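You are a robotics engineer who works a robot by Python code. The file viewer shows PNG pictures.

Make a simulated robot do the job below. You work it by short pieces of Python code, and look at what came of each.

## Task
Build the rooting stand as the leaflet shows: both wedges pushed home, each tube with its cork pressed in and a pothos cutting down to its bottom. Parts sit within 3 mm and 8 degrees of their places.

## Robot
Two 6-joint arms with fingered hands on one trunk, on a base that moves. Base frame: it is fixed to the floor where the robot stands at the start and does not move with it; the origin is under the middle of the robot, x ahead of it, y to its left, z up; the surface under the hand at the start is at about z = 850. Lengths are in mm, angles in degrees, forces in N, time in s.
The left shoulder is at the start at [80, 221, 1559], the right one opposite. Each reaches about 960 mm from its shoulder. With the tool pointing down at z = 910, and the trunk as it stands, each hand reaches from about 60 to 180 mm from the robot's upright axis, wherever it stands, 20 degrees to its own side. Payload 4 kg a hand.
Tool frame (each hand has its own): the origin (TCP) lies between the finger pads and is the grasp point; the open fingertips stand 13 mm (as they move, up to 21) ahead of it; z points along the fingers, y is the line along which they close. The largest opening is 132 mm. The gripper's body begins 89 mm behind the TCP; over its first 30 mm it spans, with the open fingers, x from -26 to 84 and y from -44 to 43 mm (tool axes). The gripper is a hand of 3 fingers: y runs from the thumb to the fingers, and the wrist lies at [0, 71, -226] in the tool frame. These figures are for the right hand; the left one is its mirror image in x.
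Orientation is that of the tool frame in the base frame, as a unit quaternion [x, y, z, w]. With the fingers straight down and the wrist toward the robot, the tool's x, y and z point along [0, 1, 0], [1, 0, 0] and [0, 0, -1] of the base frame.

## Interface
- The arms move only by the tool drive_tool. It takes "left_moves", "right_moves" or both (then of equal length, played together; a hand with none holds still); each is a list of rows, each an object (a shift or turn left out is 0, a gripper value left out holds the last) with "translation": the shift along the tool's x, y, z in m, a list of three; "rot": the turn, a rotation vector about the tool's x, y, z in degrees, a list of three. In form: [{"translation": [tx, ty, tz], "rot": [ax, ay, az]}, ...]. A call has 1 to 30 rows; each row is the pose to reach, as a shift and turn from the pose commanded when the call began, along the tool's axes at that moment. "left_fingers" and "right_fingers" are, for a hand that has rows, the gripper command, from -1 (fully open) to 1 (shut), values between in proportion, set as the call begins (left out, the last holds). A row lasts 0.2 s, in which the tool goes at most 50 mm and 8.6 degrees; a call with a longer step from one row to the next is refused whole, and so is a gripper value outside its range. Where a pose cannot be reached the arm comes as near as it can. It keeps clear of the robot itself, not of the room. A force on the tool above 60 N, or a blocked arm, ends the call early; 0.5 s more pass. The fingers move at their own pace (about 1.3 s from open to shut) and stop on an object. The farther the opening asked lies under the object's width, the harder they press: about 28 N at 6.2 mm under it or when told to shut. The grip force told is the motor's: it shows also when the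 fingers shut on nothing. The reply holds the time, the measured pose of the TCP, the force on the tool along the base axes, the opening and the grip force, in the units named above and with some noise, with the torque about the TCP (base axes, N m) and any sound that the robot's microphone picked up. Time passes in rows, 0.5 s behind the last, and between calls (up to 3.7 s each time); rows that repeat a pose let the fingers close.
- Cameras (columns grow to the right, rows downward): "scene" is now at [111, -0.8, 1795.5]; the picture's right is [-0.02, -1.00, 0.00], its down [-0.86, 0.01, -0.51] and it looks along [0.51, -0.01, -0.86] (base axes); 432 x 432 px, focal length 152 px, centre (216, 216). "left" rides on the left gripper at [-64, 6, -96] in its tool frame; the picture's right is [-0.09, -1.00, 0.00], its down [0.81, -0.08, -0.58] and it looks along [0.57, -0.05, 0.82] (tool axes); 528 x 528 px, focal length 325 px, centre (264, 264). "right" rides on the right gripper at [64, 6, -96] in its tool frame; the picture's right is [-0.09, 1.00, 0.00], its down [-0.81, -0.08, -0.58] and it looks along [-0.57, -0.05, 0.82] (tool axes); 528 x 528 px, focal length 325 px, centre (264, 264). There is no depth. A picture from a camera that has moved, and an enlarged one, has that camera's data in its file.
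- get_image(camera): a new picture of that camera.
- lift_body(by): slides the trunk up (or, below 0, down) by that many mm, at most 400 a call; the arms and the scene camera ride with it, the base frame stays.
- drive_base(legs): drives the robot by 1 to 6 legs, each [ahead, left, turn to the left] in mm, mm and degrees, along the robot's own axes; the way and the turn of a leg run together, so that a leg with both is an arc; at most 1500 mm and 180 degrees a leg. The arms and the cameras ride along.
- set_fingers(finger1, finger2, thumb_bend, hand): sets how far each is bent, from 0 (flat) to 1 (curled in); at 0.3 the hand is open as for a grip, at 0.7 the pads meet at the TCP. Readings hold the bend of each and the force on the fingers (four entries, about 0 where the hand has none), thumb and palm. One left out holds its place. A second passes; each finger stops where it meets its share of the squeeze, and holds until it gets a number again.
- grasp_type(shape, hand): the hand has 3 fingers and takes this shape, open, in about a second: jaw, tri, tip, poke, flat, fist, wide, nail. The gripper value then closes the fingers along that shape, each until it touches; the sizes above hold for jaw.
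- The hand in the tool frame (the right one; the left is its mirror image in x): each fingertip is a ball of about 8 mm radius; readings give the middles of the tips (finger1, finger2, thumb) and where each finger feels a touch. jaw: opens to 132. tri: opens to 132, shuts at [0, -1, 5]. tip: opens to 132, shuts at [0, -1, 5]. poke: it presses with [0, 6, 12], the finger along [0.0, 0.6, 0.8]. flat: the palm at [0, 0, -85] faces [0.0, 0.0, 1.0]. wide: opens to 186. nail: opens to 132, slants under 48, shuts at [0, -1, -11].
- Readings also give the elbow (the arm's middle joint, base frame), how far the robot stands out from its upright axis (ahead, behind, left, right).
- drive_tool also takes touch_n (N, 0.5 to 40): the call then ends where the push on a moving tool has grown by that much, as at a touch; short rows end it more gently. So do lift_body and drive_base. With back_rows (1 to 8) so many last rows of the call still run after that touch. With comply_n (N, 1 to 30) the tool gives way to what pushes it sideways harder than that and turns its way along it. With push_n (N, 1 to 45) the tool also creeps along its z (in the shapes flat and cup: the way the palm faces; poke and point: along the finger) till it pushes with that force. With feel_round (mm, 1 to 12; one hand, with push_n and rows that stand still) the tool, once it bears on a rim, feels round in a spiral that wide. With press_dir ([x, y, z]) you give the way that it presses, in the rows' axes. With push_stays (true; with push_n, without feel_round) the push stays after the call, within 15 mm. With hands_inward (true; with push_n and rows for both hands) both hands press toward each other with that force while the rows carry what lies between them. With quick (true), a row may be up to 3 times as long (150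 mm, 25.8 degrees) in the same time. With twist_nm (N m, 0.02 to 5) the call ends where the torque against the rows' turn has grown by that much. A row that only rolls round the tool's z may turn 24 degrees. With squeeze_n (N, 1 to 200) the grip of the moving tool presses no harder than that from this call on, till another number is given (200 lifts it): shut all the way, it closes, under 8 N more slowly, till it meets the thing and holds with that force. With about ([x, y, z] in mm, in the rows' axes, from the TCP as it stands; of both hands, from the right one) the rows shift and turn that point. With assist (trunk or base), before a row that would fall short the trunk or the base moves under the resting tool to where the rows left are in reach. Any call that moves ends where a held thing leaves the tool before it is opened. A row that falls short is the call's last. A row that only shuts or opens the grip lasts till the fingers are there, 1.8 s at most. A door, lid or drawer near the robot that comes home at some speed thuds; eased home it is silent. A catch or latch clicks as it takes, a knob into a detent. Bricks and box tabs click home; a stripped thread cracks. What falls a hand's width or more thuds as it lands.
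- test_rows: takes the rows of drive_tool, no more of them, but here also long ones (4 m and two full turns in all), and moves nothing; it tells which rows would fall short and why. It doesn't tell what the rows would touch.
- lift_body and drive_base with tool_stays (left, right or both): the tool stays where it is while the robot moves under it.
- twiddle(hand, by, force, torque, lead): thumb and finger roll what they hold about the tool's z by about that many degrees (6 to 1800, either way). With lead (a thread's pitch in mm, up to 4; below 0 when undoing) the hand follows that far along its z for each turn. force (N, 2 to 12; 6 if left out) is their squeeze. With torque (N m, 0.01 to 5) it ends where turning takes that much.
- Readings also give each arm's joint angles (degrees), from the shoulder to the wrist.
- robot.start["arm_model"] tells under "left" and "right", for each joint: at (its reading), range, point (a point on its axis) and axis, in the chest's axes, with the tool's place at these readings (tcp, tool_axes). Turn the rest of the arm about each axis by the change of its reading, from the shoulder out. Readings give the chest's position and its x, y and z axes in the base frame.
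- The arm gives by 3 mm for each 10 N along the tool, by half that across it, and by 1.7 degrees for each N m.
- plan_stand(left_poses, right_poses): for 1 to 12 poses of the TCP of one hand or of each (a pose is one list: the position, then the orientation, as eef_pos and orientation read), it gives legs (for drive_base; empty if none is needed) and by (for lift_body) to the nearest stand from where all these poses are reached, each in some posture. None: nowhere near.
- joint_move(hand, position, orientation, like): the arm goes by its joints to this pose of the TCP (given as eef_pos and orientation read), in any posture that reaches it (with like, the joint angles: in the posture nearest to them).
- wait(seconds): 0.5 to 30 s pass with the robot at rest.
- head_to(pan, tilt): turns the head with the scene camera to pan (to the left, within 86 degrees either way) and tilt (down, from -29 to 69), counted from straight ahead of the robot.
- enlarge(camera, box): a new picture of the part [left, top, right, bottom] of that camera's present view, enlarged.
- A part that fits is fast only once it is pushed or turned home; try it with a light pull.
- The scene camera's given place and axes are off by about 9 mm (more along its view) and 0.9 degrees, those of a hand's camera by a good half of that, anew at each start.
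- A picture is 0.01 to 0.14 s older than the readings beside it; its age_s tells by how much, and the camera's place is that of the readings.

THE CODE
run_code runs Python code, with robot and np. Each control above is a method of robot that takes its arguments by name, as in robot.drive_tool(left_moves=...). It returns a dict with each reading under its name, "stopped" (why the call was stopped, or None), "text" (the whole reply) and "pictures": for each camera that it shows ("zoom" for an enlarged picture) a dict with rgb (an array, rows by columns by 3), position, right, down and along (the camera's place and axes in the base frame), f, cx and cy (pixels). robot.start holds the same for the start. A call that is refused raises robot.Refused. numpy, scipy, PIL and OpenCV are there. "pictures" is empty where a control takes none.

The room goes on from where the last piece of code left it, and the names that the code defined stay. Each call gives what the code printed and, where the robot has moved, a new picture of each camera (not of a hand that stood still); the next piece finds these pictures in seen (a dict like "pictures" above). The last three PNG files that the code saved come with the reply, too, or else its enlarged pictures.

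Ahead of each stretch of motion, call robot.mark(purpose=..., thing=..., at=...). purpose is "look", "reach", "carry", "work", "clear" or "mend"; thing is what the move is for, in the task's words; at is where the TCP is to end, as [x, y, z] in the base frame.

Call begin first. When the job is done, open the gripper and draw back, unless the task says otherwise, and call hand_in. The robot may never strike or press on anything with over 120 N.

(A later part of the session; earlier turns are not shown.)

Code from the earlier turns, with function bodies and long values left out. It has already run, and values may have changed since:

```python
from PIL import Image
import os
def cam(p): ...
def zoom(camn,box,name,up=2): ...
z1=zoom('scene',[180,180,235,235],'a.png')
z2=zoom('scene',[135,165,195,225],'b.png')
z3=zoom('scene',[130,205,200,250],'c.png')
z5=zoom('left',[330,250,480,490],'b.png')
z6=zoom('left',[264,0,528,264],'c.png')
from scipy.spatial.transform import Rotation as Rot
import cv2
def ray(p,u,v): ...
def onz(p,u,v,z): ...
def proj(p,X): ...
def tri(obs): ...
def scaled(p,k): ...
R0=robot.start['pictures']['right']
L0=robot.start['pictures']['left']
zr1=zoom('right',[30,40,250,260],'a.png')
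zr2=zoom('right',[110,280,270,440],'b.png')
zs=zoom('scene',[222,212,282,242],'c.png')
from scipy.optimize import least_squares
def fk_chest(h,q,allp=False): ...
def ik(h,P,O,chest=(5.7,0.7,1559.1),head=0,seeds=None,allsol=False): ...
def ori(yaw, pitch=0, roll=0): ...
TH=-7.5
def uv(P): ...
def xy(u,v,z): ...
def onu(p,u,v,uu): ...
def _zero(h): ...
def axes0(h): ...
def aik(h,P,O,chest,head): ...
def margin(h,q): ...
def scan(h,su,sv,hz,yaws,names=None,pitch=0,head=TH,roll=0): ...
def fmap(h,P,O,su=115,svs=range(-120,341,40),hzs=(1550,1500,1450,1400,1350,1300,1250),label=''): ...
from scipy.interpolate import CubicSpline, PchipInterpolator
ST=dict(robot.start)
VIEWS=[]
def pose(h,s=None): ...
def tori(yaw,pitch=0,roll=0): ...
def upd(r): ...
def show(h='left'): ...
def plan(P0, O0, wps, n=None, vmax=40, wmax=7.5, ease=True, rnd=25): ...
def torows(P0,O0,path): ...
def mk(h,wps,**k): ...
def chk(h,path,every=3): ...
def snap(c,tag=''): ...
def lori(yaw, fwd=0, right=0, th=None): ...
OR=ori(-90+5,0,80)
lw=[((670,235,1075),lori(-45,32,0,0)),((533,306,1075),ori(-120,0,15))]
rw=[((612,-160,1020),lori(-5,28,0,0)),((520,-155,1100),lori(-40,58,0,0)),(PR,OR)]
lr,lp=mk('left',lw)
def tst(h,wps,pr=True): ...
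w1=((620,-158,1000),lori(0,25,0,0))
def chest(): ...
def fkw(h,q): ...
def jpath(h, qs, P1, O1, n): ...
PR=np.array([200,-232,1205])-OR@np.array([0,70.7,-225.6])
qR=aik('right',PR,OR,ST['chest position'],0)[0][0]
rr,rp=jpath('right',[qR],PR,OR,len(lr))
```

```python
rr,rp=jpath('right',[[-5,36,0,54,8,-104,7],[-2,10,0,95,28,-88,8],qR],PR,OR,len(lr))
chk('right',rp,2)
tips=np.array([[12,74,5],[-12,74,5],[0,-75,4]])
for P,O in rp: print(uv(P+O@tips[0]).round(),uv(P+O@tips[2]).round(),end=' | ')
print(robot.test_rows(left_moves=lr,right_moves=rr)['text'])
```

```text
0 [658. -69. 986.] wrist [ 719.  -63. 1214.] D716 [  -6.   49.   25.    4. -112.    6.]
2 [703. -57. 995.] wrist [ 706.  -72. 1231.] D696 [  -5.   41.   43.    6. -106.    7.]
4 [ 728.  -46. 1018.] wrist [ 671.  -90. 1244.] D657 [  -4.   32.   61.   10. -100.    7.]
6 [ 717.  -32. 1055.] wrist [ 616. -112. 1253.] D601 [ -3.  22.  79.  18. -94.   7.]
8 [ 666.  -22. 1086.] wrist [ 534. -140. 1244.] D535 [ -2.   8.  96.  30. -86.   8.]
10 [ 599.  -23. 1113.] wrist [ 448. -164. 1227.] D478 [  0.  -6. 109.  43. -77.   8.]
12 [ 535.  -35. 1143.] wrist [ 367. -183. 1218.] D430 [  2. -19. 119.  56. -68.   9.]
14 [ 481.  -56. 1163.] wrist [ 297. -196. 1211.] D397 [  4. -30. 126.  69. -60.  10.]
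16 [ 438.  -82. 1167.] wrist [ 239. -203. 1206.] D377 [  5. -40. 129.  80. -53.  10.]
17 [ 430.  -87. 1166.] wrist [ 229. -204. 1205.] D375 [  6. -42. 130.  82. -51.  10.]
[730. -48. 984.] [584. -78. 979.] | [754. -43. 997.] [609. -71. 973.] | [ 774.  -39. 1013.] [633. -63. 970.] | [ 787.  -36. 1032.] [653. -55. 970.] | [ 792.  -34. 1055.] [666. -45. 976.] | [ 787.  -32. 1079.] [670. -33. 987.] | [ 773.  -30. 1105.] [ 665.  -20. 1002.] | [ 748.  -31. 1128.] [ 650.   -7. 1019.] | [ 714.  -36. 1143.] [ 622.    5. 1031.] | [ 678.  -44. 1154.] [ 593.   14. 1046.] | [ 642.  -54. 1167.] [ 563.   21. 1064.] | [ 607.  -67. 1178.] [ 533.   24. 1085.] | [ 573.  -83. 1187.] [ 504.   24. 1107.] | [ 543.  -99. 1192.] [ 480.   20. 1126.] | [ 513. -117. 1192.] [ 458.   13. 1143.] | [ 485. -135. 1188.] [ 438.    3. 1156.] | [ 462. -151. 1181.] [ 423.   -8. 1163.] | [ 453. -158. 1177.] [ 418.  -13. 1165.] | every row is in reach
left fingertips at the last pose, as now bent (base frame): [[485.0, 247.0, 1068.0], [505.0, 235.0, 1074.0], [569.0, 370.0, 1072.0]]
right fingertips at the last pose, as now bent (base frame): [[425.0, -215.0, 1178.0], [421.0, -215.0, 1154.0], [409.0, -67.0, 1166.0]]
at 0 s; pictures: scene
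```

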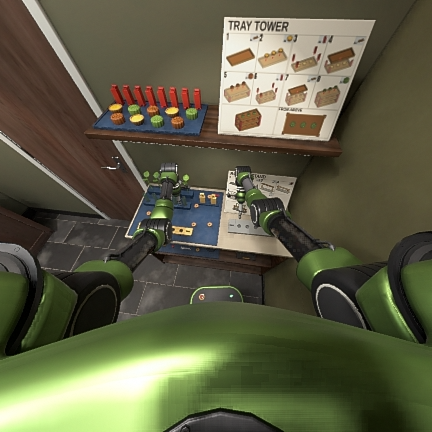

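```python
rr,rp=jpath('right',[[-5,32,0,53,8,-107,7],[-2,8,0,92,28,-90,8],qR],PR,OR,len(lr))
print(min((P+O@tips[2])[2] for P,O in rp))
t=robot.test_rows(left_moves=lr,right_moves=rr)['text']; print(t[:200])
for c,p in robot.start['pictures'].items():
    p['tag']='start';p['cam']=c
    if c!='scene': p['tcp']=pose(c)
    VIEWS.append(p)
if t.startswith('every'):
    robot.mark(purpose='reach',thing='post',at=xy(758,188,935).tolist())
    r=upd(robot.drive_tool(left_moves=lr,right_moves=rr,right_fingers=0.7)); print(r['text'])
```

```text
927.4232852761368
every row is in reach
left fingertips at the last pose, as now bent (base frame): [[485.0, 247.0, 1068.0], [505.0, 235.0, 1074.0], [569.0, 370.0, 1072.0]]
right fingertips at the last pose, as now ben
time: 5.1
left_eef_pos: [531.2, 307.4, 1075.8]
left_orientation: [0.958, -0.256, 0.127, 0.033]
left_wrist_force: [-0.5, 0.4, 0.1]
left_moment: [0.0, -0.01, -0.02]
left_finger_gap: 131.9
left_gripper_force: 0.0
left_shape: jaw
left_bend: [0.3, 0.3, 0.3]
left_finger forces: [0.0, 0.0, 0.0, 0.0, 0.0, 0.0]
left_fingertips: [[-12.1, 74.4, 5.6], [12.6, 73.9, 4.8], [0.3, -74.5, 4.5]]
left_joint angles: [8.3, 0.4, 0.0, 114.4, -22.9, -78.7, -125.7]
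left_elbow: [118.6, 222.4, 1184.0]
right_eef_pos: [409.9, -141.4, 1167.3]
right_orientation: [0.765, 0.035, 0.642, -0.028]
right_wrist_force: [-0.9, 0.4, -0.8]
right_moment: [0.02, 0.02, 0.0]
right_finger_gap: 20.3
right_gripper_force: 0.1
right_shape: jaw
right_bend: [0.64, 0.64, 0.63]
right_finger forces: [0.0, 0.1, 0.0, 0.0, 0.1, 0.0]
right_fingertips: [[12.4, 18.5, 5.2], [-11.5, 18.6, 5.0], [0.4, -19.0, 3.8]]
right_joint angles: [5.5, -42.5, 0.0, 130.4, 81.7, -51.1, 9.9]
right_elbow: [-143.9, -201.0, 1260.3]
left joints allow a turn about the tool's z of: [40.0, -50.0]
right joints allow a turn about the tool's z of: [60.0, -280.0]
trunk travel left (down, up): [-812.0, 28.0]
robot x, y, heading: [-2.0, 3.2, -0.0]
stands out: [584.0, 290.0, 385.0, 299.0]
chest position: [1.3, -1.0, 1559.5]
chest axes: [[1.0, 0.0, -0.0008], [0.0, 1.0, -0.0002], [0.0008, 0.0002, 1.0]]
head pan, tilt: [-0.9, 59.1]
at 5 s; pictures: scene, right, left
```

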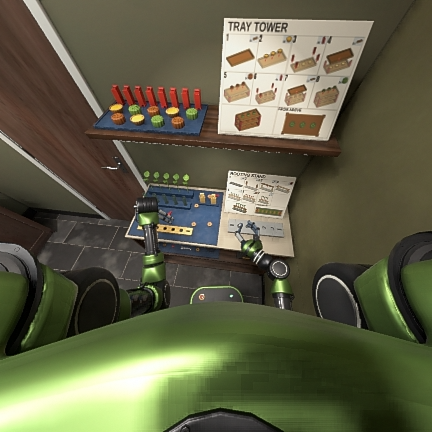

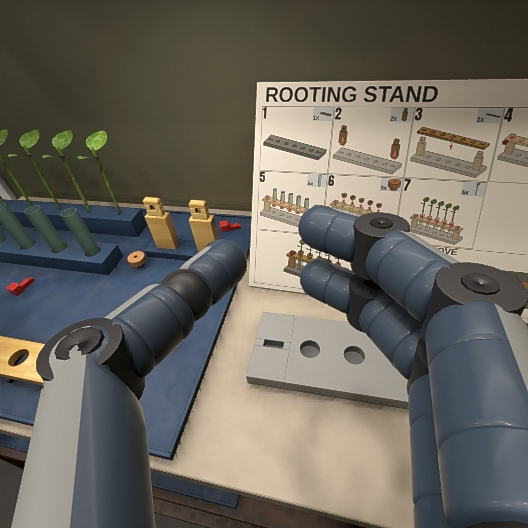

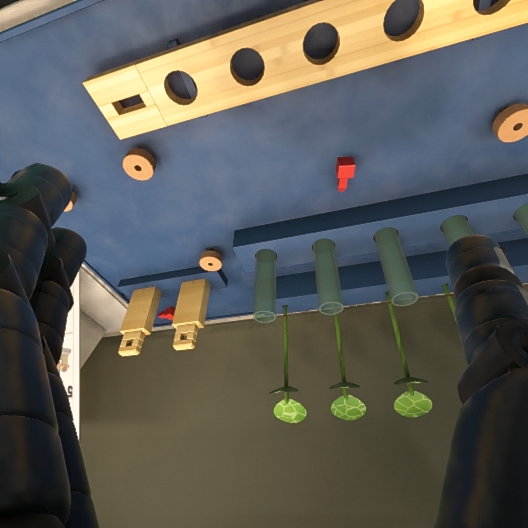

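```python
def keep(tag):
    out={}
    for c in seen:
        p=seen[c]; p['tag']=tag; p['cam']=c
        if c!='scene': p['tcp']=pose(c)
        VIEWS.append(p); out[c]=p
    return out
K1=keep('v1')
def Zm(c,box,name,up=2):
    p=zoom(c,box,name,up); q=scaled(p,up); q['cam']=c
    if c!='scene': q['tcp']=pose(c)
    q['chest']=chest(); return q
a1=Zm('right',[250,75,400,225],'a.png')
a2=Zm('right',[390,95,528,260],'b.png')
a3=Zm('scene',[222,168,298,244],'c.png')
```

```text
at 5 s; pictures: a.png, b.png, c.png
```

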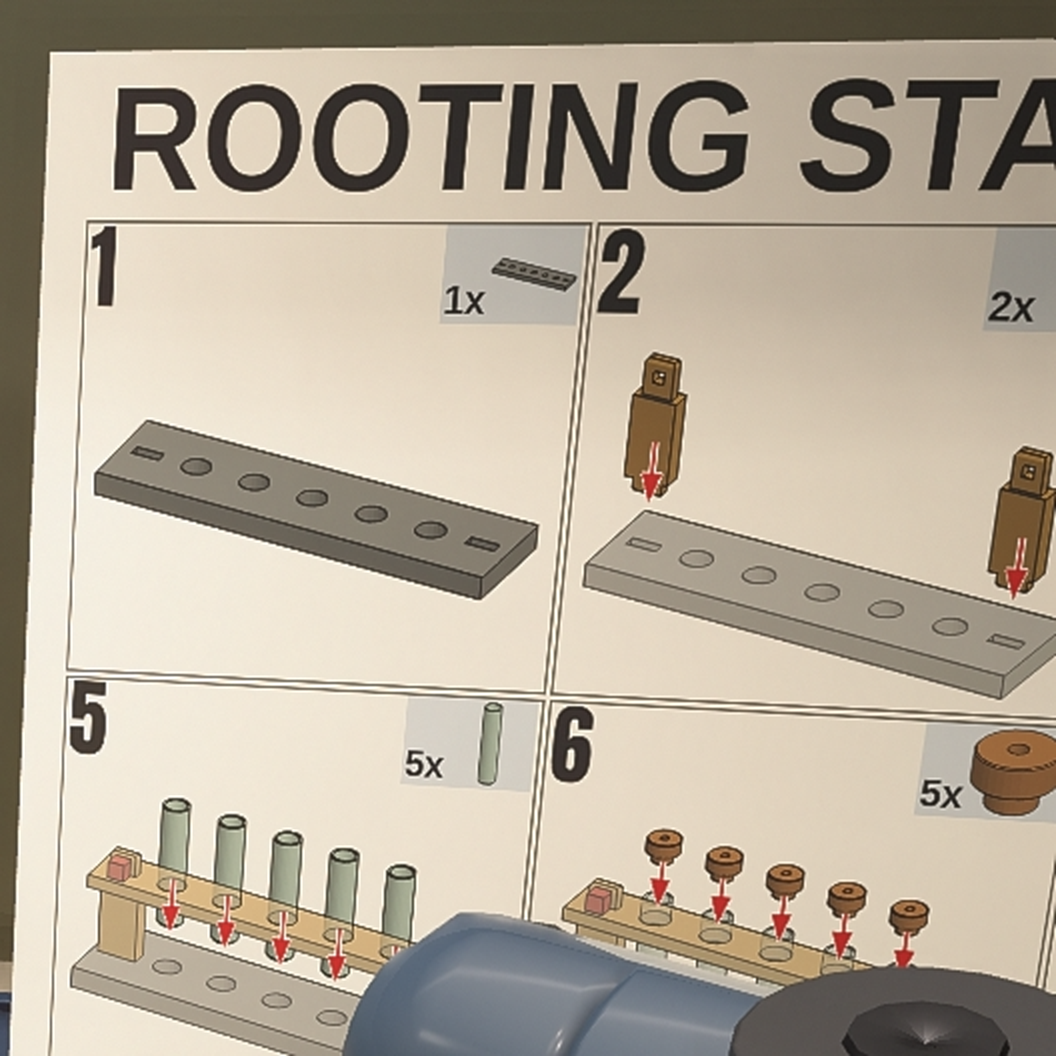

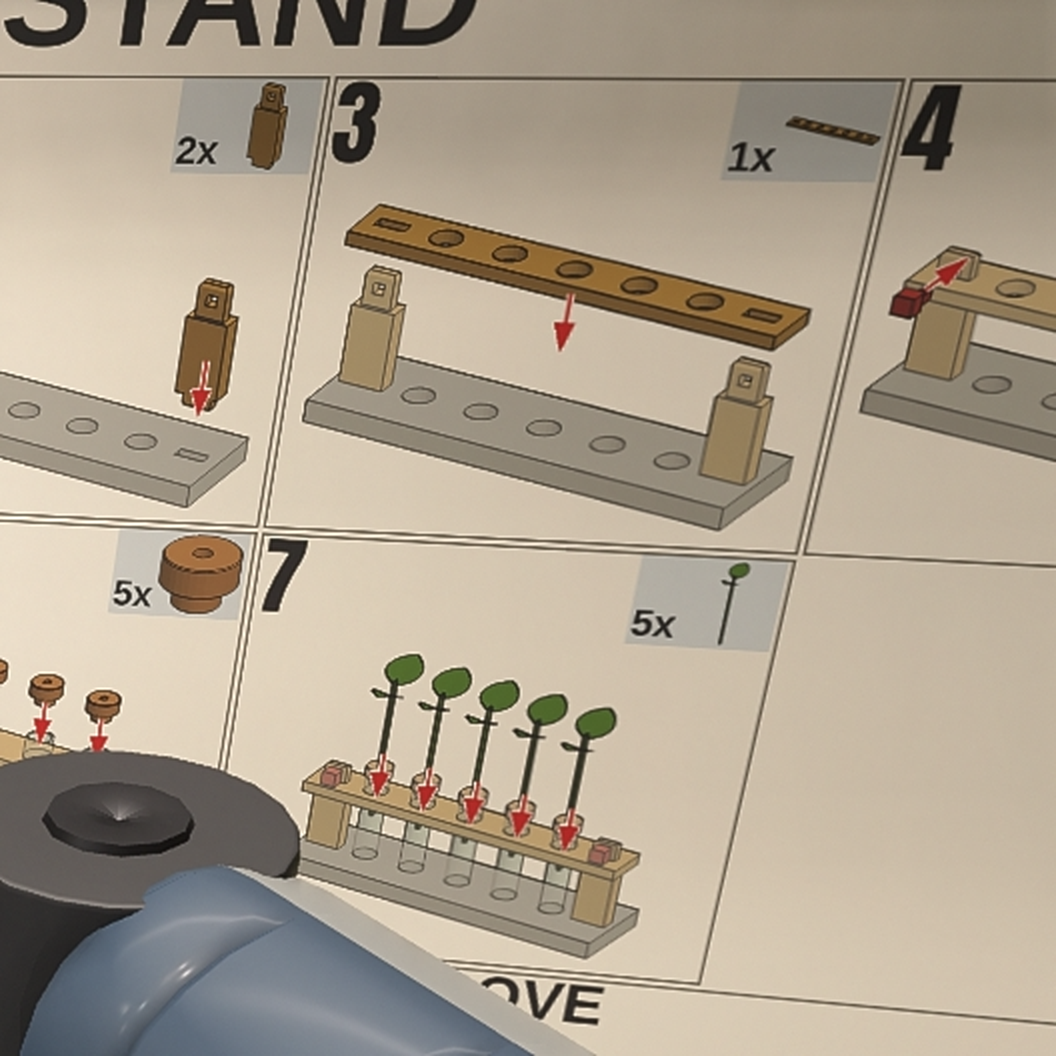

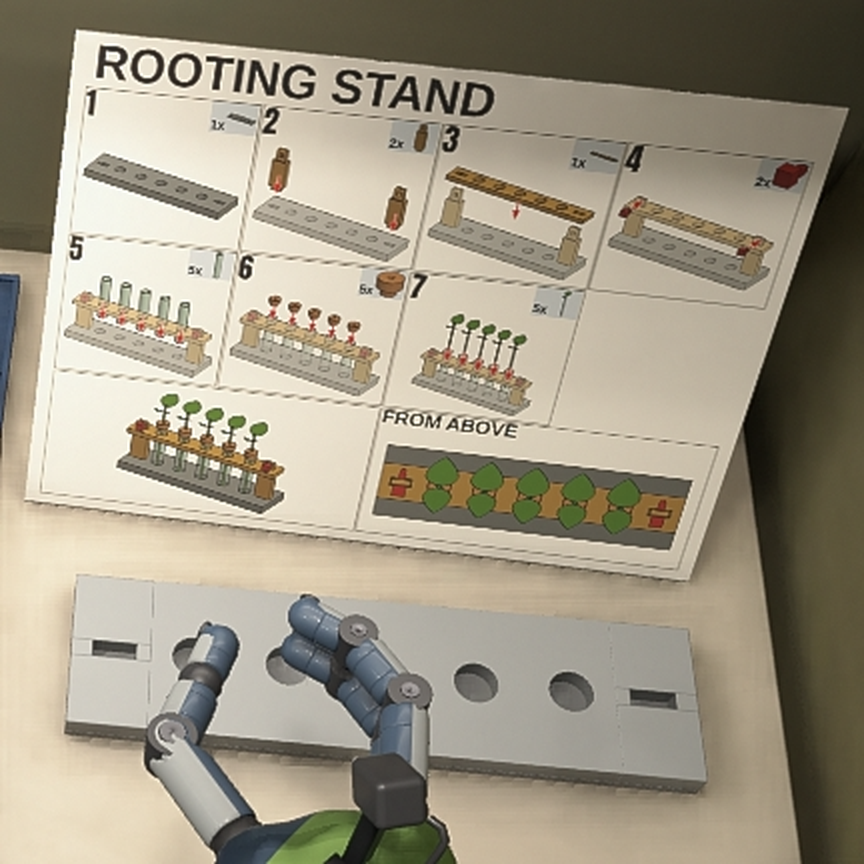

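```python
b1=Zm('left',[110,240,240,370],'a.png')
b2=Zm('right',[115,165,245,295],'b.png')
b3=Zm('scene',[128,165,228,245],'c.png')
```

```text
at 5 s; pictures: a.png, b.png, c.png
```

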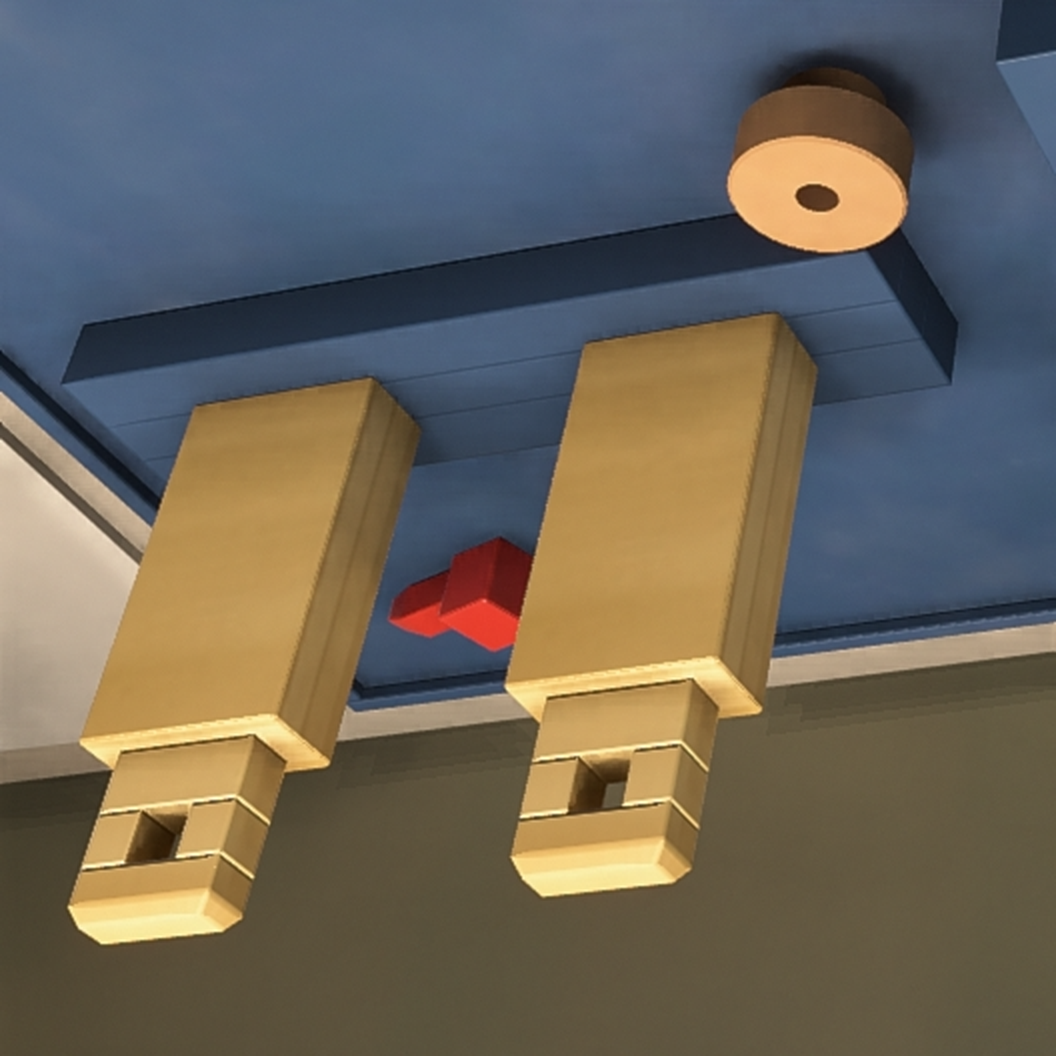

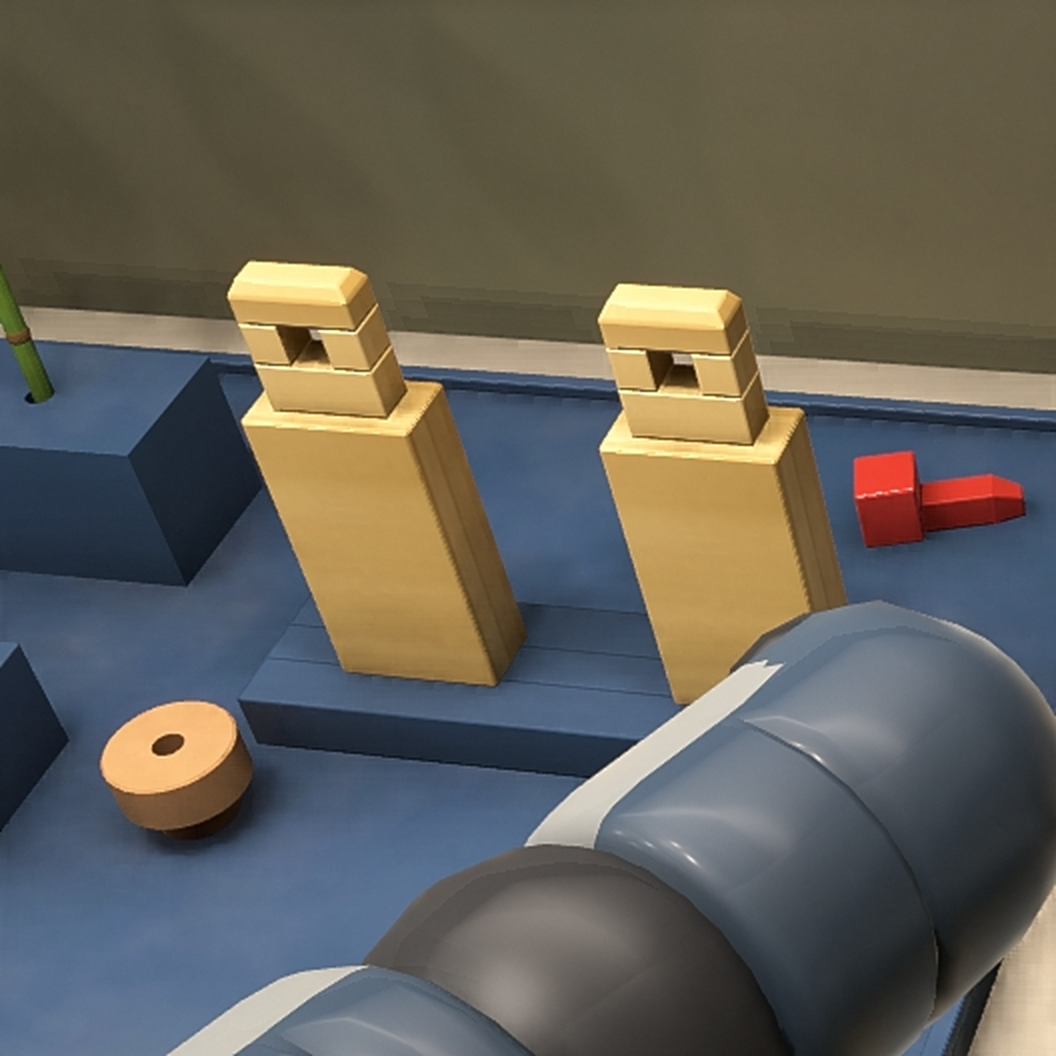

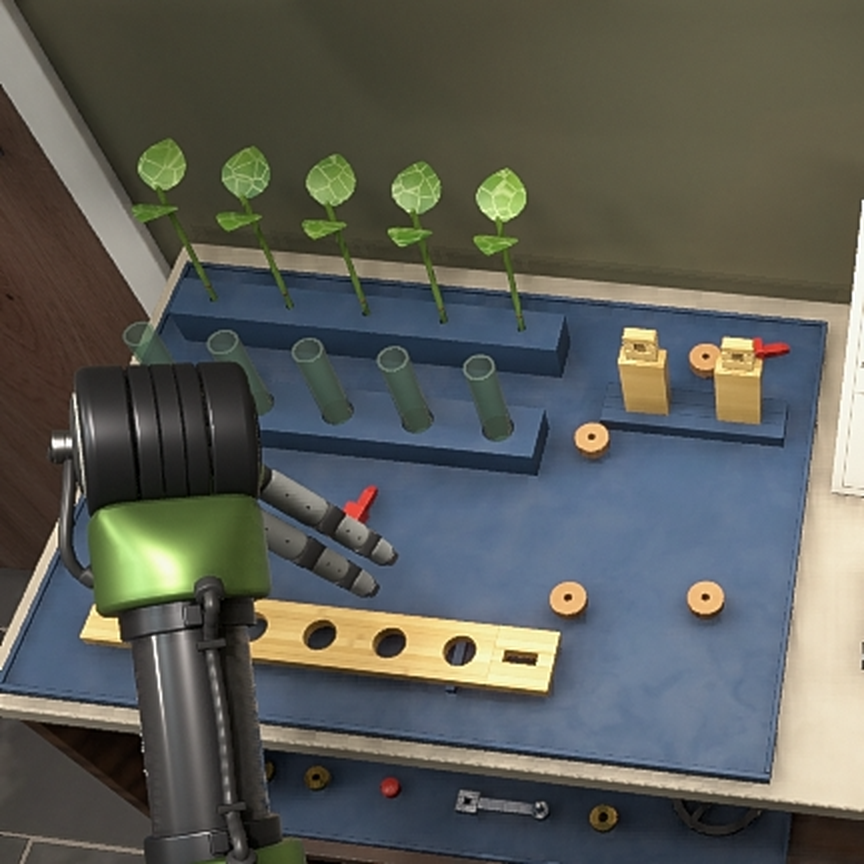

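```python
c1=Zm('left',[70,20,290,240],'a.png')
c2=Zm('left',[228,100,528,400],'b.png')
c3=Zm('right',[235,270,415,450],'c.png')
```

```text
at 5 s; pictures: a.png, b.png, c.png
```

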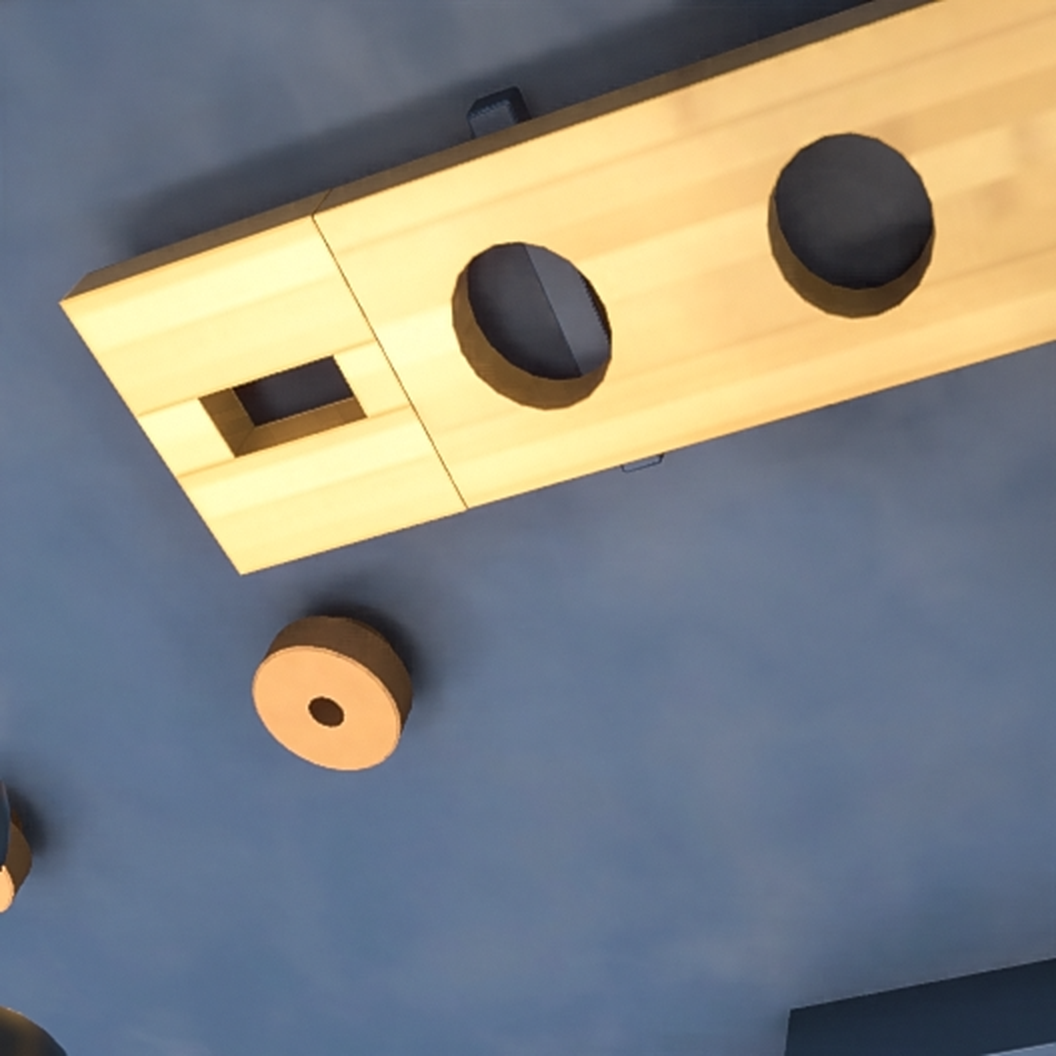

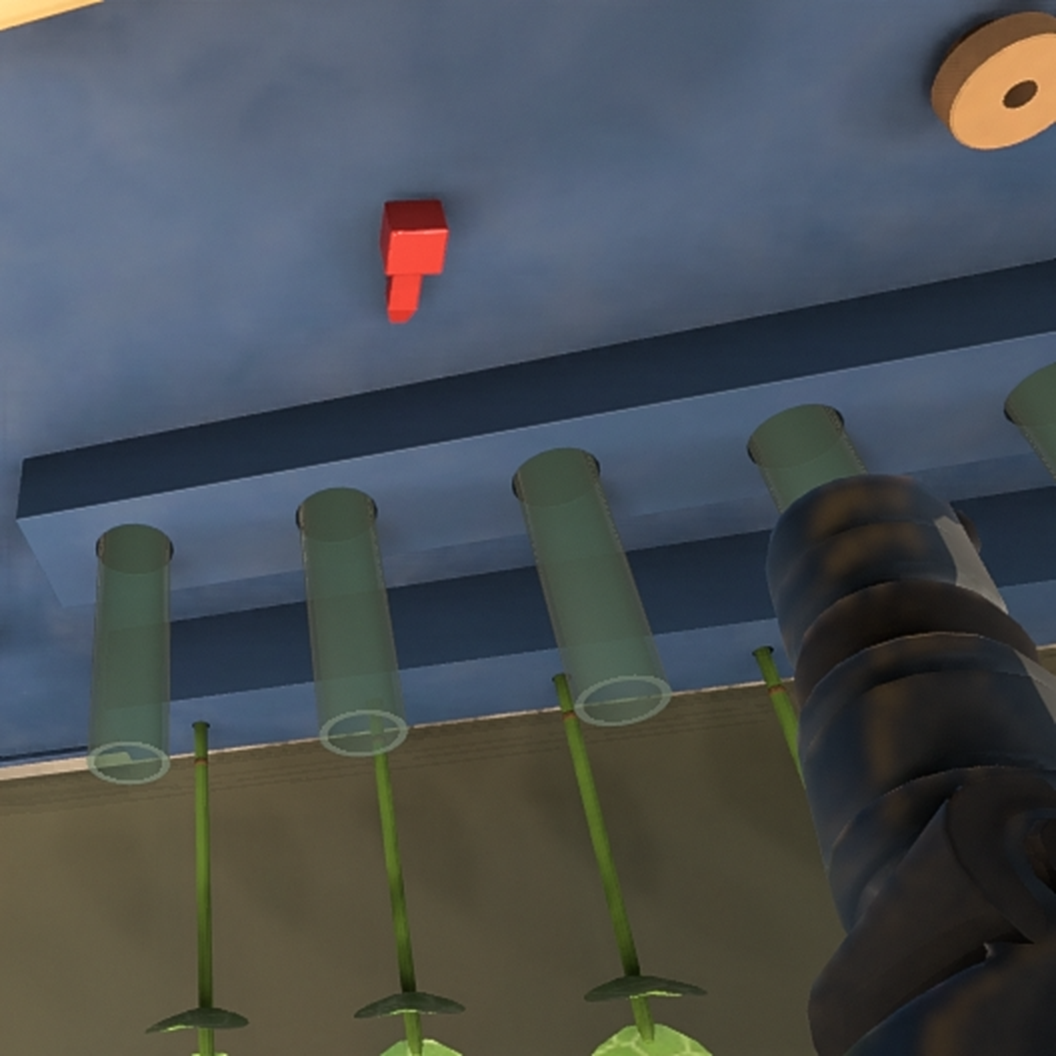

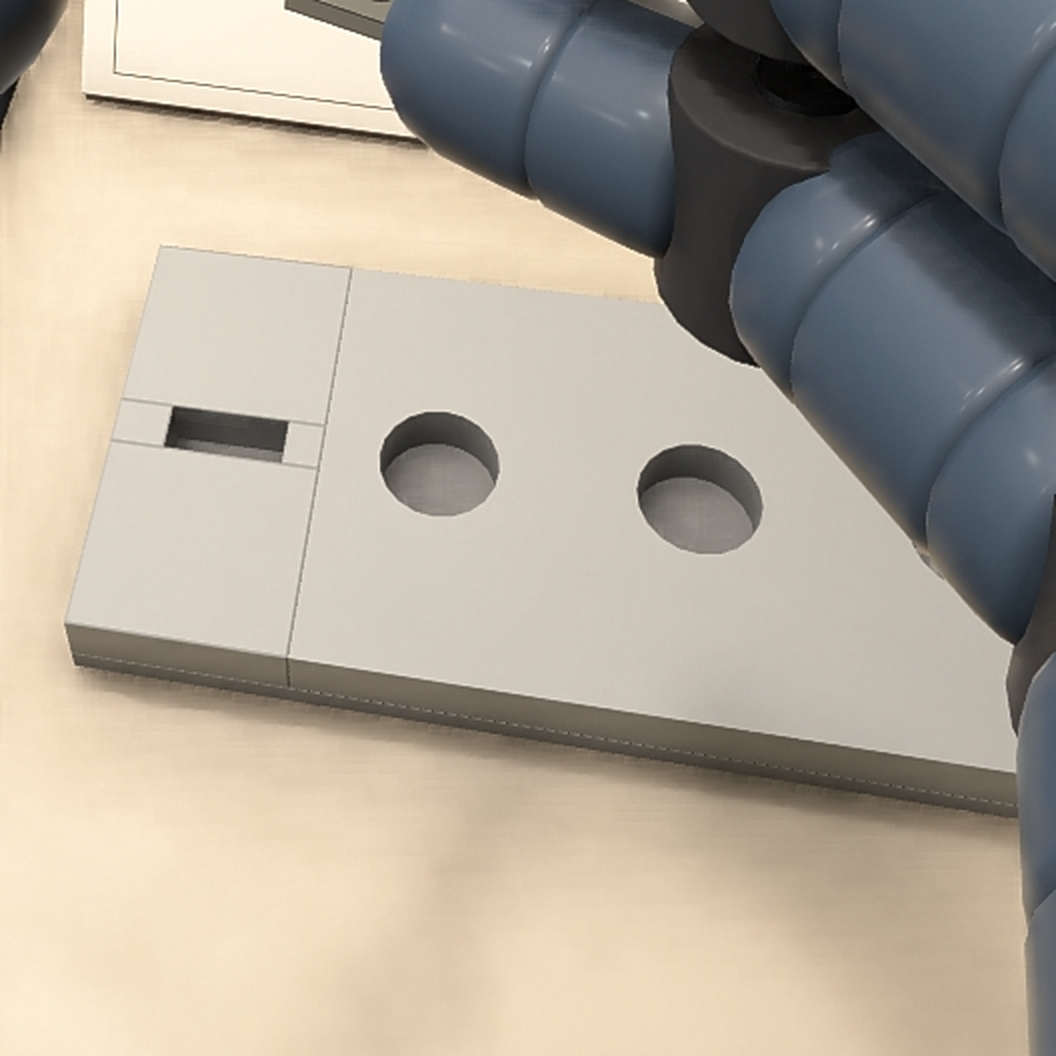

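```python
def tagv(p,c,k=1):
    q=scaled(p,k); q['cam']=c; return q
ra=tagv(zr1,'right',2);rb=tagv(zr2,'right',2);ss=tagv(zs,'scene',2);v1=tagv(z1,'scene',2);v2=tagv(z2,'scene',2);v3=tagv(z3,'scene',2);v5=tagv(z5,'left',2);v6=tagv(z6,'left',2)
OBS={
'bNL':[(ra,55,96),(ss,84,499),(c3,65,623),(a3,66,719)],'bFL':[(ra,927,141),(ss,98,313),(c3,161,246),(a3,77,575)],
'bNR':[(rb,249,965),(a3,707,780)],'bFR':[(rb,801,977),(a3,689,629)],
'h1':[(ra,588,723),(ss,247,417),(c3,440,464)],'h2':[(ss,365,429),(c3,700,499),(R0,163,259)],'h4':[(rb,451,494),(a3,476,683)],'h5':[(rb,487,724),(a3,571,692)],
's1NL':[(ra,467,238),(c3,165,447)],'s1FL':[(ra,557,242),(c3,173,406)],'s1FR':[(ra,591,475),(c3,288,420)],'s1NR':[(ra,506,471),(c3,282,462)],
'seamN':[(ra,179,522),(c3,287,657),(ss,188,509)],'seamF':[(ra,935,555),(c3,352,268),(ss,196,322)],
'corkA':[(b1,817,197),(b2,168,745),(v1,258,404),(b3,591,437)],'corkC':[(c1,326,712),(v1,215,697),(b3,568,597)],'corkE':[(c2,1020,94),(v5,326,689),(v2,196,693)],
'p1fNL':[(b1,776,312),(b2,343,670),(v1,319,357)],'p1fNR':[(b1,584,345),(b2,497,686),(v1,398,363)],
'p1sNL':[(b1,719,657),(b2,243,422),(v1,307,268)],'p1sNR':[(b1,506,686),(b2,409,434)],'p2sNL':[(b1,277,715),(b2,600,450)],'p2sNR':[(b1,80,742),(b2,777,463)],
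'phNL':[(b1,867,251),(b2,238,699),(v1,273,372)],'phNR':[(b1,63,383),(v1,609,405)],
'trNRt':[(c2,17,518),(v6,713,400),(b1,996,64)],'trNRb':[(c2,23,459),(v6,725,381),(c1,790,1009),(v2,795,649)],'trFRt':[(v6,385,290),(c2,64,606),(b2,18,644)],'trFRb':[(v6,434,284),(b2,68,740)],
'tube5':[(v6,269,720),(c2,129,762),(v2,696,470),(b3,479,369)],'tube4':[(L0,289,289),(c2,364,732),(b3,392,360)],'tube3':[(L0,262,359),(c2,623,700),(b3,308,352)],
'crNRb':[(v6,139,185),(b2,187,586),(v1,205,293)],'crNRt':[(v6,36,176),(b2,128,456)],'cut5':[(b2,38,398),(c2,201,725),(L0,237,94),(v1,129,206)],
'plNR':[(c1,60,302),(v3,757,528),(b3,549,691)],'plFR':[(c1,241,575),(v3,775,443),(b3,560,631)],'plH5':[(c1,532,325),(v3,631,470),(b3,459,650)],'plFL':[(v5,571,942),(v3,120,371)],
'w2FR':[(v5,597,209),(c2,386,275)],'w2FL':[(v5,535,257),(c2,442,273)],'w2NR':[(v5,657,257),(c2,391,232)],'w2NL':[(v5,596,303),(c2,448,230)],
'leafTL':[(a1,50,52),(a3,77,30)],'leafBL':[(c3,82,93),(a3,25,499),(v1,697,505)],
}
GROUPS=[['bNL','bFL','bNR','bFR','h1','h2','h4','h5','s1NL','s1FL','s1FR','s1NR','seamN','seamF'],['corkA','corkC','corkE'],['p1fNL','p1fNR','phNL','phNR'],['p1sNL','p1sNR','p2sNL','p2sNR'],['trNRb','trFRb','crNRb'],['trNRt','trFRt'],['tube5','tube4','tube3'],['crNRt','cut5'],['plNR','plFR','plH5','plFL'],['w2FR','w2FL','w2NR','w2NL']]
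CAL={c:np.zeros(6) for c in('scene','left','right')}; VC={}
def vkey(p): return (p['cam'],)+tuple(np.round(p['position'],0))+tuple(np.round(p['along'],2))
def cRt(p,cal,vc=None):
    R=np.array([p['right'],p['down'],p['along']],float).T; u_,_,vt=np.linalg.svd(R); R=u_@vt
    x=cal if vc is None else cal+vc
    return R@Rot.from_rotvec(np.radians(x[3:])).as_matrix(),np.array(p['position'],float)+R@x[:3]
def fix(p,own=True):
    R,t=cRt(p,CAL[p['cam']],VC.get(vkey(p)) if own else None); q=dict(p); q.update(position=t,right=R[:,0],down=R[:,1],along=R[:,2]); return q
PT={}
def BA(verbose=True,spos=0.35,sang=0.07):
    from scipy.sparse import lil_matrix
    names=list(OBS); cams=list(CAL); vk=sorted({vkey(o[0]) for n in names for o in OBS[n]}); vi={k:i for i,k in enumerate(vk)}
    X0=np.array([PT[n] if n in PT else tri([(fix(o[0]),o[1],o[2]) for o in OBS[n]])[0] for n in names])
    ob=[(i,o) for i,n in enumerate(names) for o in OBS[n]]
    Rn=np.array([cRt(o[0],np.zeros(6))[0] for _,o in ob]);tn=np.array([o[0]['position'] for _,o in ob],float)
    ci=np.array([cams.index(o[0]['cam']) for _,o in ob]);vj=np.array([vi[vkey(o[0])] for _,o in ob]);pi=np.array([i for i,_ in ob])
    m=np.array([[(o[1]-o[0]['cx'])/o[0]['f'],(o[2]-o[0]['cy'])/o[0]['f']] for _,o in ob]); sg=np.array([np.hypot(1.2/o[0]['f'],0.0003) for _,o in ob])
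    pc=np.array([[7,7,9,.7,.7,.7],[4,4,5,.4,.4,.4],[4,4,5,.4,.4,.4]]); pv=np.array([spos]*3+[sang]*3)
    G=[[names.index(n) for n in g if n in names] for g in GROUPS]; nv=len(vk)
    def un(x): return x[:18].reshape(3,6),x[18:18+6*nv].reshape(nv,6),x[18+6*nv:].reshape(-1,3)
    def f(x):
        C,Vv,X=un(x); d=C[ci]+Vv[vj]
        R=Rn@Rot.from_rotvec(np.radians(d[:,3:])).as_matrix(); t=tn+np.einsum('nij,nj->ni',Rn,d[:,:3])
        Y=np.einsum('nji,nj->ni',R,X[pi]-t)
        r=((Y[:,:2]/Y[:,2:]-m)/sg[:,None]).ravel()
        return np.r_[r,(C/pc).ravel(),(Vv/pv).ravel(),np.concatenate([(X[g,2]-X[g,2].mean())/0.15 for g in G if len(g)>1])]
    x0=np.r_[np.array([CAL[c] for c in cams]).ravel(),np.array([VC.get(k,np.zeros(6)) for k in vk]).ravel(),X0.ravel()]
    r=least_squares(f,x0,loss='soft_l1',f_scale=2,x_scale='jac',max_nfev=40); C,Vv,X=un(r.x)
    cov=np.linalg.inv(r.jac.T@r.jac); sd=np.sqrt(np.diag(cov))
    for i,c in enumerate(cams): CAL[c]=C[i].copy(); print(c,C[i],'+-',sd[6*i:6*i+6])
    for k in vk: VC[k]=Vv[vi[k]].copy()
    for n,x in zip(names,X): PT[n]=x.copy()
    res=np.linalg.norm(r.fun[:2*len(ob)].reshape(-1,2),axis=1); print('rms',np.sqrt((res**2).mean()),'bad',[(names[pi[i]],ob[i][1][1:],round(res[i],1)) for i in np.where(res>3)[0]],'view max',np.abs(Vv).max(0))
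    if verbose: print('; '.join(f'{n} {uv(PT[n]).round(1)}' for n in names if verbose is True or n in verbose))
BA()
```

```text
scene [  0.62   5.24 -15.79  -0.73  -0.12   0.31] +- [3.34 3.42 1.62 0.19 0.18 0.13]
left [-3.24  1.55  4.68 -0.17  0.32 -0.51] +- [0.73 1.52 1.65 0.11 0.14 0.14]
right [-4.36 -2.13 -4.39  0.69  0.25 -0.43] +- [1.59 0.87 1.54 0.12 0.13 0.15]
rms 0.7425488585291553 bad [] view max [0.09 0.1  0.14 0.04 0.02 0.04]
bNL [520.  -17.5 872.1]; bFL [620. -17. 872.]; bNR [ 521.6 -390.   872.2]; bFR [ 621.7 -389.4  872.1]; h1 [570.2 -90.9 872.1]; h2 [ 570.5 -147.2  872.1]; h4 [ 571.  -259.3  872.1]; h5 [ 571.3 -315.4  872.1]; s1NL [564.6 -29.8 872.1]; s1FL [575.4 -29.6 872.1]; s1FR [575.6 -56.5 872.1]; s1NR [564.7 -56.6 872.1]; seamN [520.3 -65.2 872.1]; seamF [620.1 -64.7 872.1]; corkA [699.1 227.8 879.5]; corkC [545.2 219.2 879.5]; corkE [598.7 556.7 879.5]; p1fNL [733.2 204.2 873. ]; p1fNR [733.1 166.6 873. ]; p1sNL [733.7 204.3 941.6]; p1sNR [733.5 166.5 941.7]; p2sNL [732.7 124.3 941.6]; p2sNR [732.3  86.4 941.7]; phNL [722.  225.6 872.8]; phNR [719.9  66.5 872.8]; trNRt [667.8 271.7 888.3]; trNRb [668.  271.5 858.8]; trFRt [717.4 271.3 888.2]; trFRb [717.  271.  858.9]; tube5 [693.1 306.1 973.2]; tube4 [693.8 376.3 973.2]; tube3 [694.8 446.4 973.2]; crNRb [773.1 270.2 858.8]; crNRt [773.3 270.2 898.2]; cut5 [792.8 305.1 898.2]; plNR [465.2 220.4 877.8]; plFR [515.4 219.8 877.9]; plH5 [490.4 294.6 877.9]; plFL [519.3 593.4 877.8]; w2FR [612.7 403.8 874.3]; w2FL [616.5 419.4 874.3]; w2NR [599.6 407.2 874.3]; w2NL [603.  422.3 874.3]; leafTL [ 830.3   14.9 1115.8]; leafBL [679.6  19.5 856.7]
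at 5 s; pictures: none, as the robot has not moved
```

```python
def oz(p,u,v,z): return uv(onz(fix(p),u,v,z))
def ou(p,u,v,uu): return uv(onu(fix(p),u,v,uu))
def T2(*o):
    X,e=tri([(fix(p),u,v) for p,u,v in o]); return uv(X),e
print('far foot',oz(b1,818,368,873),oz(b2,526,637,873),'far sh',oz(b1,762,712,941.6),oz(b2,443,385,941.6),oz(b1,329,766,941.6),oz(b2,804,409,941.6))
print('tenon root',T2((b1,692,679),(b2,272,411)),T2((b1,546,698),(b2,387,417)), oz(b2,407,385,941.6))
print('hole',T2((b1,632,752),(b2,275,326)),T2((b1,568,812),(b2,329,330)),T2((b1,580,758),(b2,329,365)),T2((b1,621,806),(b2,288,362)))
print('hole2',T2((b1,632,752),(b2,288,362)),T2((b1,621,806),(b2,275,326)),T2((b1,580,758),(b2,333,365)),T2((b1,568,812),(b2,321,329)))
print('top',T2((b1,690,876),(b2,249,263)),T2((b1,541,896),(b2,352,267)))
print('w1',T2((b1,392,610),(b2,1023,500)), oz(b2,853,458,874.3),oz(b2,914,452,874.3),oz(b2,918,488,874.3),oz(b2,857,496,874.3))
print('corkB',oz(v1,466,257,879.5),'corkD',oz(v1,466,697,879.5))
def drive_to(su,sv,head,**k):
    x,y,h0=ST['robot x, y, heading']; G=xy(su,sv,0)[:2]; d=G-np.array([x,y]); th=(TH+head)-h0
    a=np.radians(h0+th/2); d=np.array([[np.cos(a),np.sin(a)],[-np.sin(a),np.cos(a)]])@d/np.sinc(th/360)
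    r=upd(robot.drive_base(legs=[[float(d[0]),float(d[1]),float(th)]],**k))
    x,y,h0=ST['robot x, y, heading']; print('base',uv([x,y,0]),h0-TH,ST['stopped']); return r
robot.mark(purpose='reach',thing='post',at=xy(744,185,925).tolist())
r=drive_to(65,100,-20); show('left');show('right')
```

```text
far foot [750.65 204.13 873.  ] [749.58 166.67 873.  ] far sh [751.66 203.39 941.6 ] [750.73 166.6  941.6 ] [750.77 122.92 941.6 ] [750.24  86.7  941.6 ]
tenon root (array([736.47, 198.44, 943.08]), [0.03, 0.03]) (array([736.58, 172.39, 943.12]), [0.18, 0.18]) [749.96 174.47 941.6 ]
hole (array([736.83, 191.61, 959.36]), [4.01, 4.01]) (array([738.41, 179.56, 962.97]), [0.03, 0.03]) (array([736.41, 181.19, 955.28]), [0.38, 0.38]) (array([735.94, 188.8 , 960.54]), [3.47, 3.47])
hole2 (array([736.43, 190.32, 955.39]), [0.38, 0.38]) (array([736.51, 190.08, 964.35]), [0.15, 0.15]) (array([737.07, 180.76, 954.87]), [0.36, 0.36]) (array([737.19, 180.42, 963.82]), [0.11, 0.11])
top (array([746.79, 198.2 , 972.08]), [0.08, 0.08]) (array([744.73, 173.8 , 973.75]), [0.18, 0.18])
w1 (array([823.58,  70.58, 861.73]), [0.56, 0.56]) [820.46 110.6  874.3 ] [824.3   96.35 874.3 ] [810.76  91.35 874.3 ] [806.23 105.13 874.3 ]
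corkB [794.13 142.17 879.5 ] corkD [557.16 110.61 879.5 ]
base [69.4  94.97  0.  ] -19.9 None
t=7.1 stop=None left uvz=[ 668.93  203.76 1076.  ] F=[ 0.21 -0.07 -0.2 ] M=[-0.    0.01 -0.02] gap=131.9 grip=0.1 q=[8.3, 0.4, 0.0, 114.4, -22.9, -78.7, -125.7] z=[ 0.17 -0.2  -0.97] y=[-0.76 -0.64 -0.  ]
t=7.1 stop=None right uvz=[ 405.58 -177.08 1166.8 ] F=[ 0.71 -0.81  0.2 ] M=[-0.02 -0.01  0.  ] gap=20.3 grip=0.1 q=[5.6, -42.4, 0.0, 130.4, 81.7, -51.2, 9.9] z=[ 0.95 -0.25 -0.17] y=[-0.25 -0.97  0.  ]
at 7 s; pictures: scene, right, left
```

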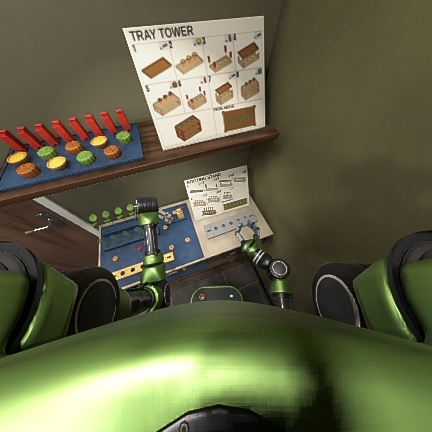

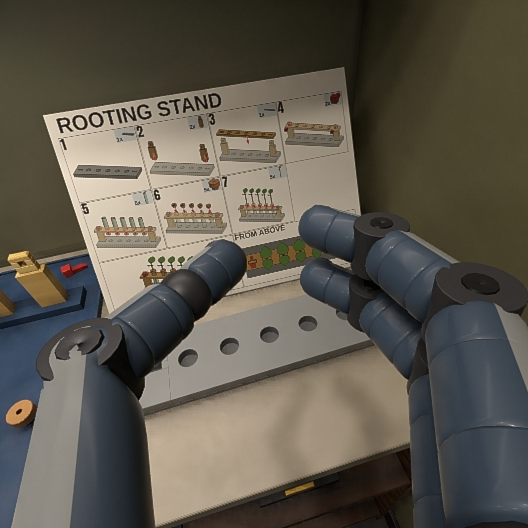

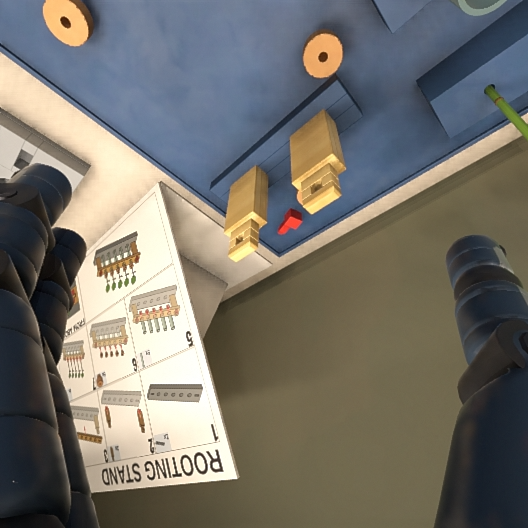

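```python
from PIL import ImageDraw
def mark(p,pts,name,lines=()):
    im=Image.open(name).convert('RGB'); d=ImageDraw.Draw(im); q=fix(p)
    for X in pts:
        u,v=proj(q,X); d.line([u-7,v,u-2,v],fill=(255,0,255)); d.line([u+2,v,u+7,v],fill=(255,0,255)); d.line([u,v-7,u,v-2],fill=(255,0,255)); d.line([u,v+2,u,v+7],fill=(255,0,255))
    for L in lines: d.line([tuple(x) for x in proj(q,np.array(L))],fill=(0,255,255))
    im.save(name)
def zat(c,X,size,name='t.png',up=1):
    p=robot.get_image(camera=c)['pictures'][c]; p['cam']=c; u,v=proj(fix(p),X); W=p['rgb'].shape[1]; h=size/2
    u=min(max(u,h),W-h); v=min(max(v,h),W-h)
    return Zm(c,[int(u-h),int(v-h),int(u-h)+size,int(v-h)+size],name,up)
def darkhole(p,X,rad=3.5):
    q=fix(p); u,v=proj(q,X); k=p['f']*rad/np.linalg.norm(X-q['position']); g=p['rgb'].astype(float)[:,:,0]
    sc=p.get('up',1)
    yy,xx=np.mgrid[:g.shape[0],:g.shape[1]]; m=np.hypot(xx+.5-u,yy+.5-v)<k*2.6
    lo,hi=np.percentile(g[m],2),np.percentile(g[m],80); b=((g<(lo+hi)/2)&m).astype(np.uint8)
    n,lab,stt,cen=cv2.connectedComponentsWithStats(b)
    i=1+np.argmin([np.hypot(*(cen[j]+.5-(u,v)))+(1e3 if stt[j,4]<k*k*0.5 else 0) for j in range(1,n)])
    return cen[i]+.5,np.array([u,v]),stt[i]
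PT['corkD']=xy(557.2,110.6,879.5); OBS['corkD']=[(v1,466,697),(b3,705,597)]; GROUPS[1]+=['corkD']
for c,n in(('left','corkA'),('left','corkD'),('right','corkD'),('scene','corkC'),('scene','corkD'),('scene','corkA')):
    p=zat(c,PT[n],88 if c!='scene' else 72); m,pr,stt=darkhole(p,PT[n]); print(c,n,m,pr,stt)
    if np.linalg.norm(m-pr)<10: OBS[n].append((p,*m))
d1=Zm('left',[200,60,420,280],'a.png'); mark(d1,list(PT.values()),'a.png')
d2=Zm('right',[130,250,390,430],'b.png'); mark(d2,list(PT.values()),'b.png')
os.remove('t.png')
```

```text
left corkA [264.84 276.51] [266.07 269.88] [ 235  244   59   65 3003]
left corkD [274.2  134.78] [267.4  123.42] [ 241   98   67   74 3493]
right corkD [114.46 267.86] [126.  266.9] [ 95 250  39  36 950]
scene corkC [218.86 218.17] [218.98 217.79] [215 215   7   6  33]
scene corkD [219. 221.] [219.4  220.87] [216 218   6   6  30]
scene corkA [217.8  217.91] [217.69 217.72] [215 215   6   6  27]
at 7 s; pictures: a.png, b.png
```

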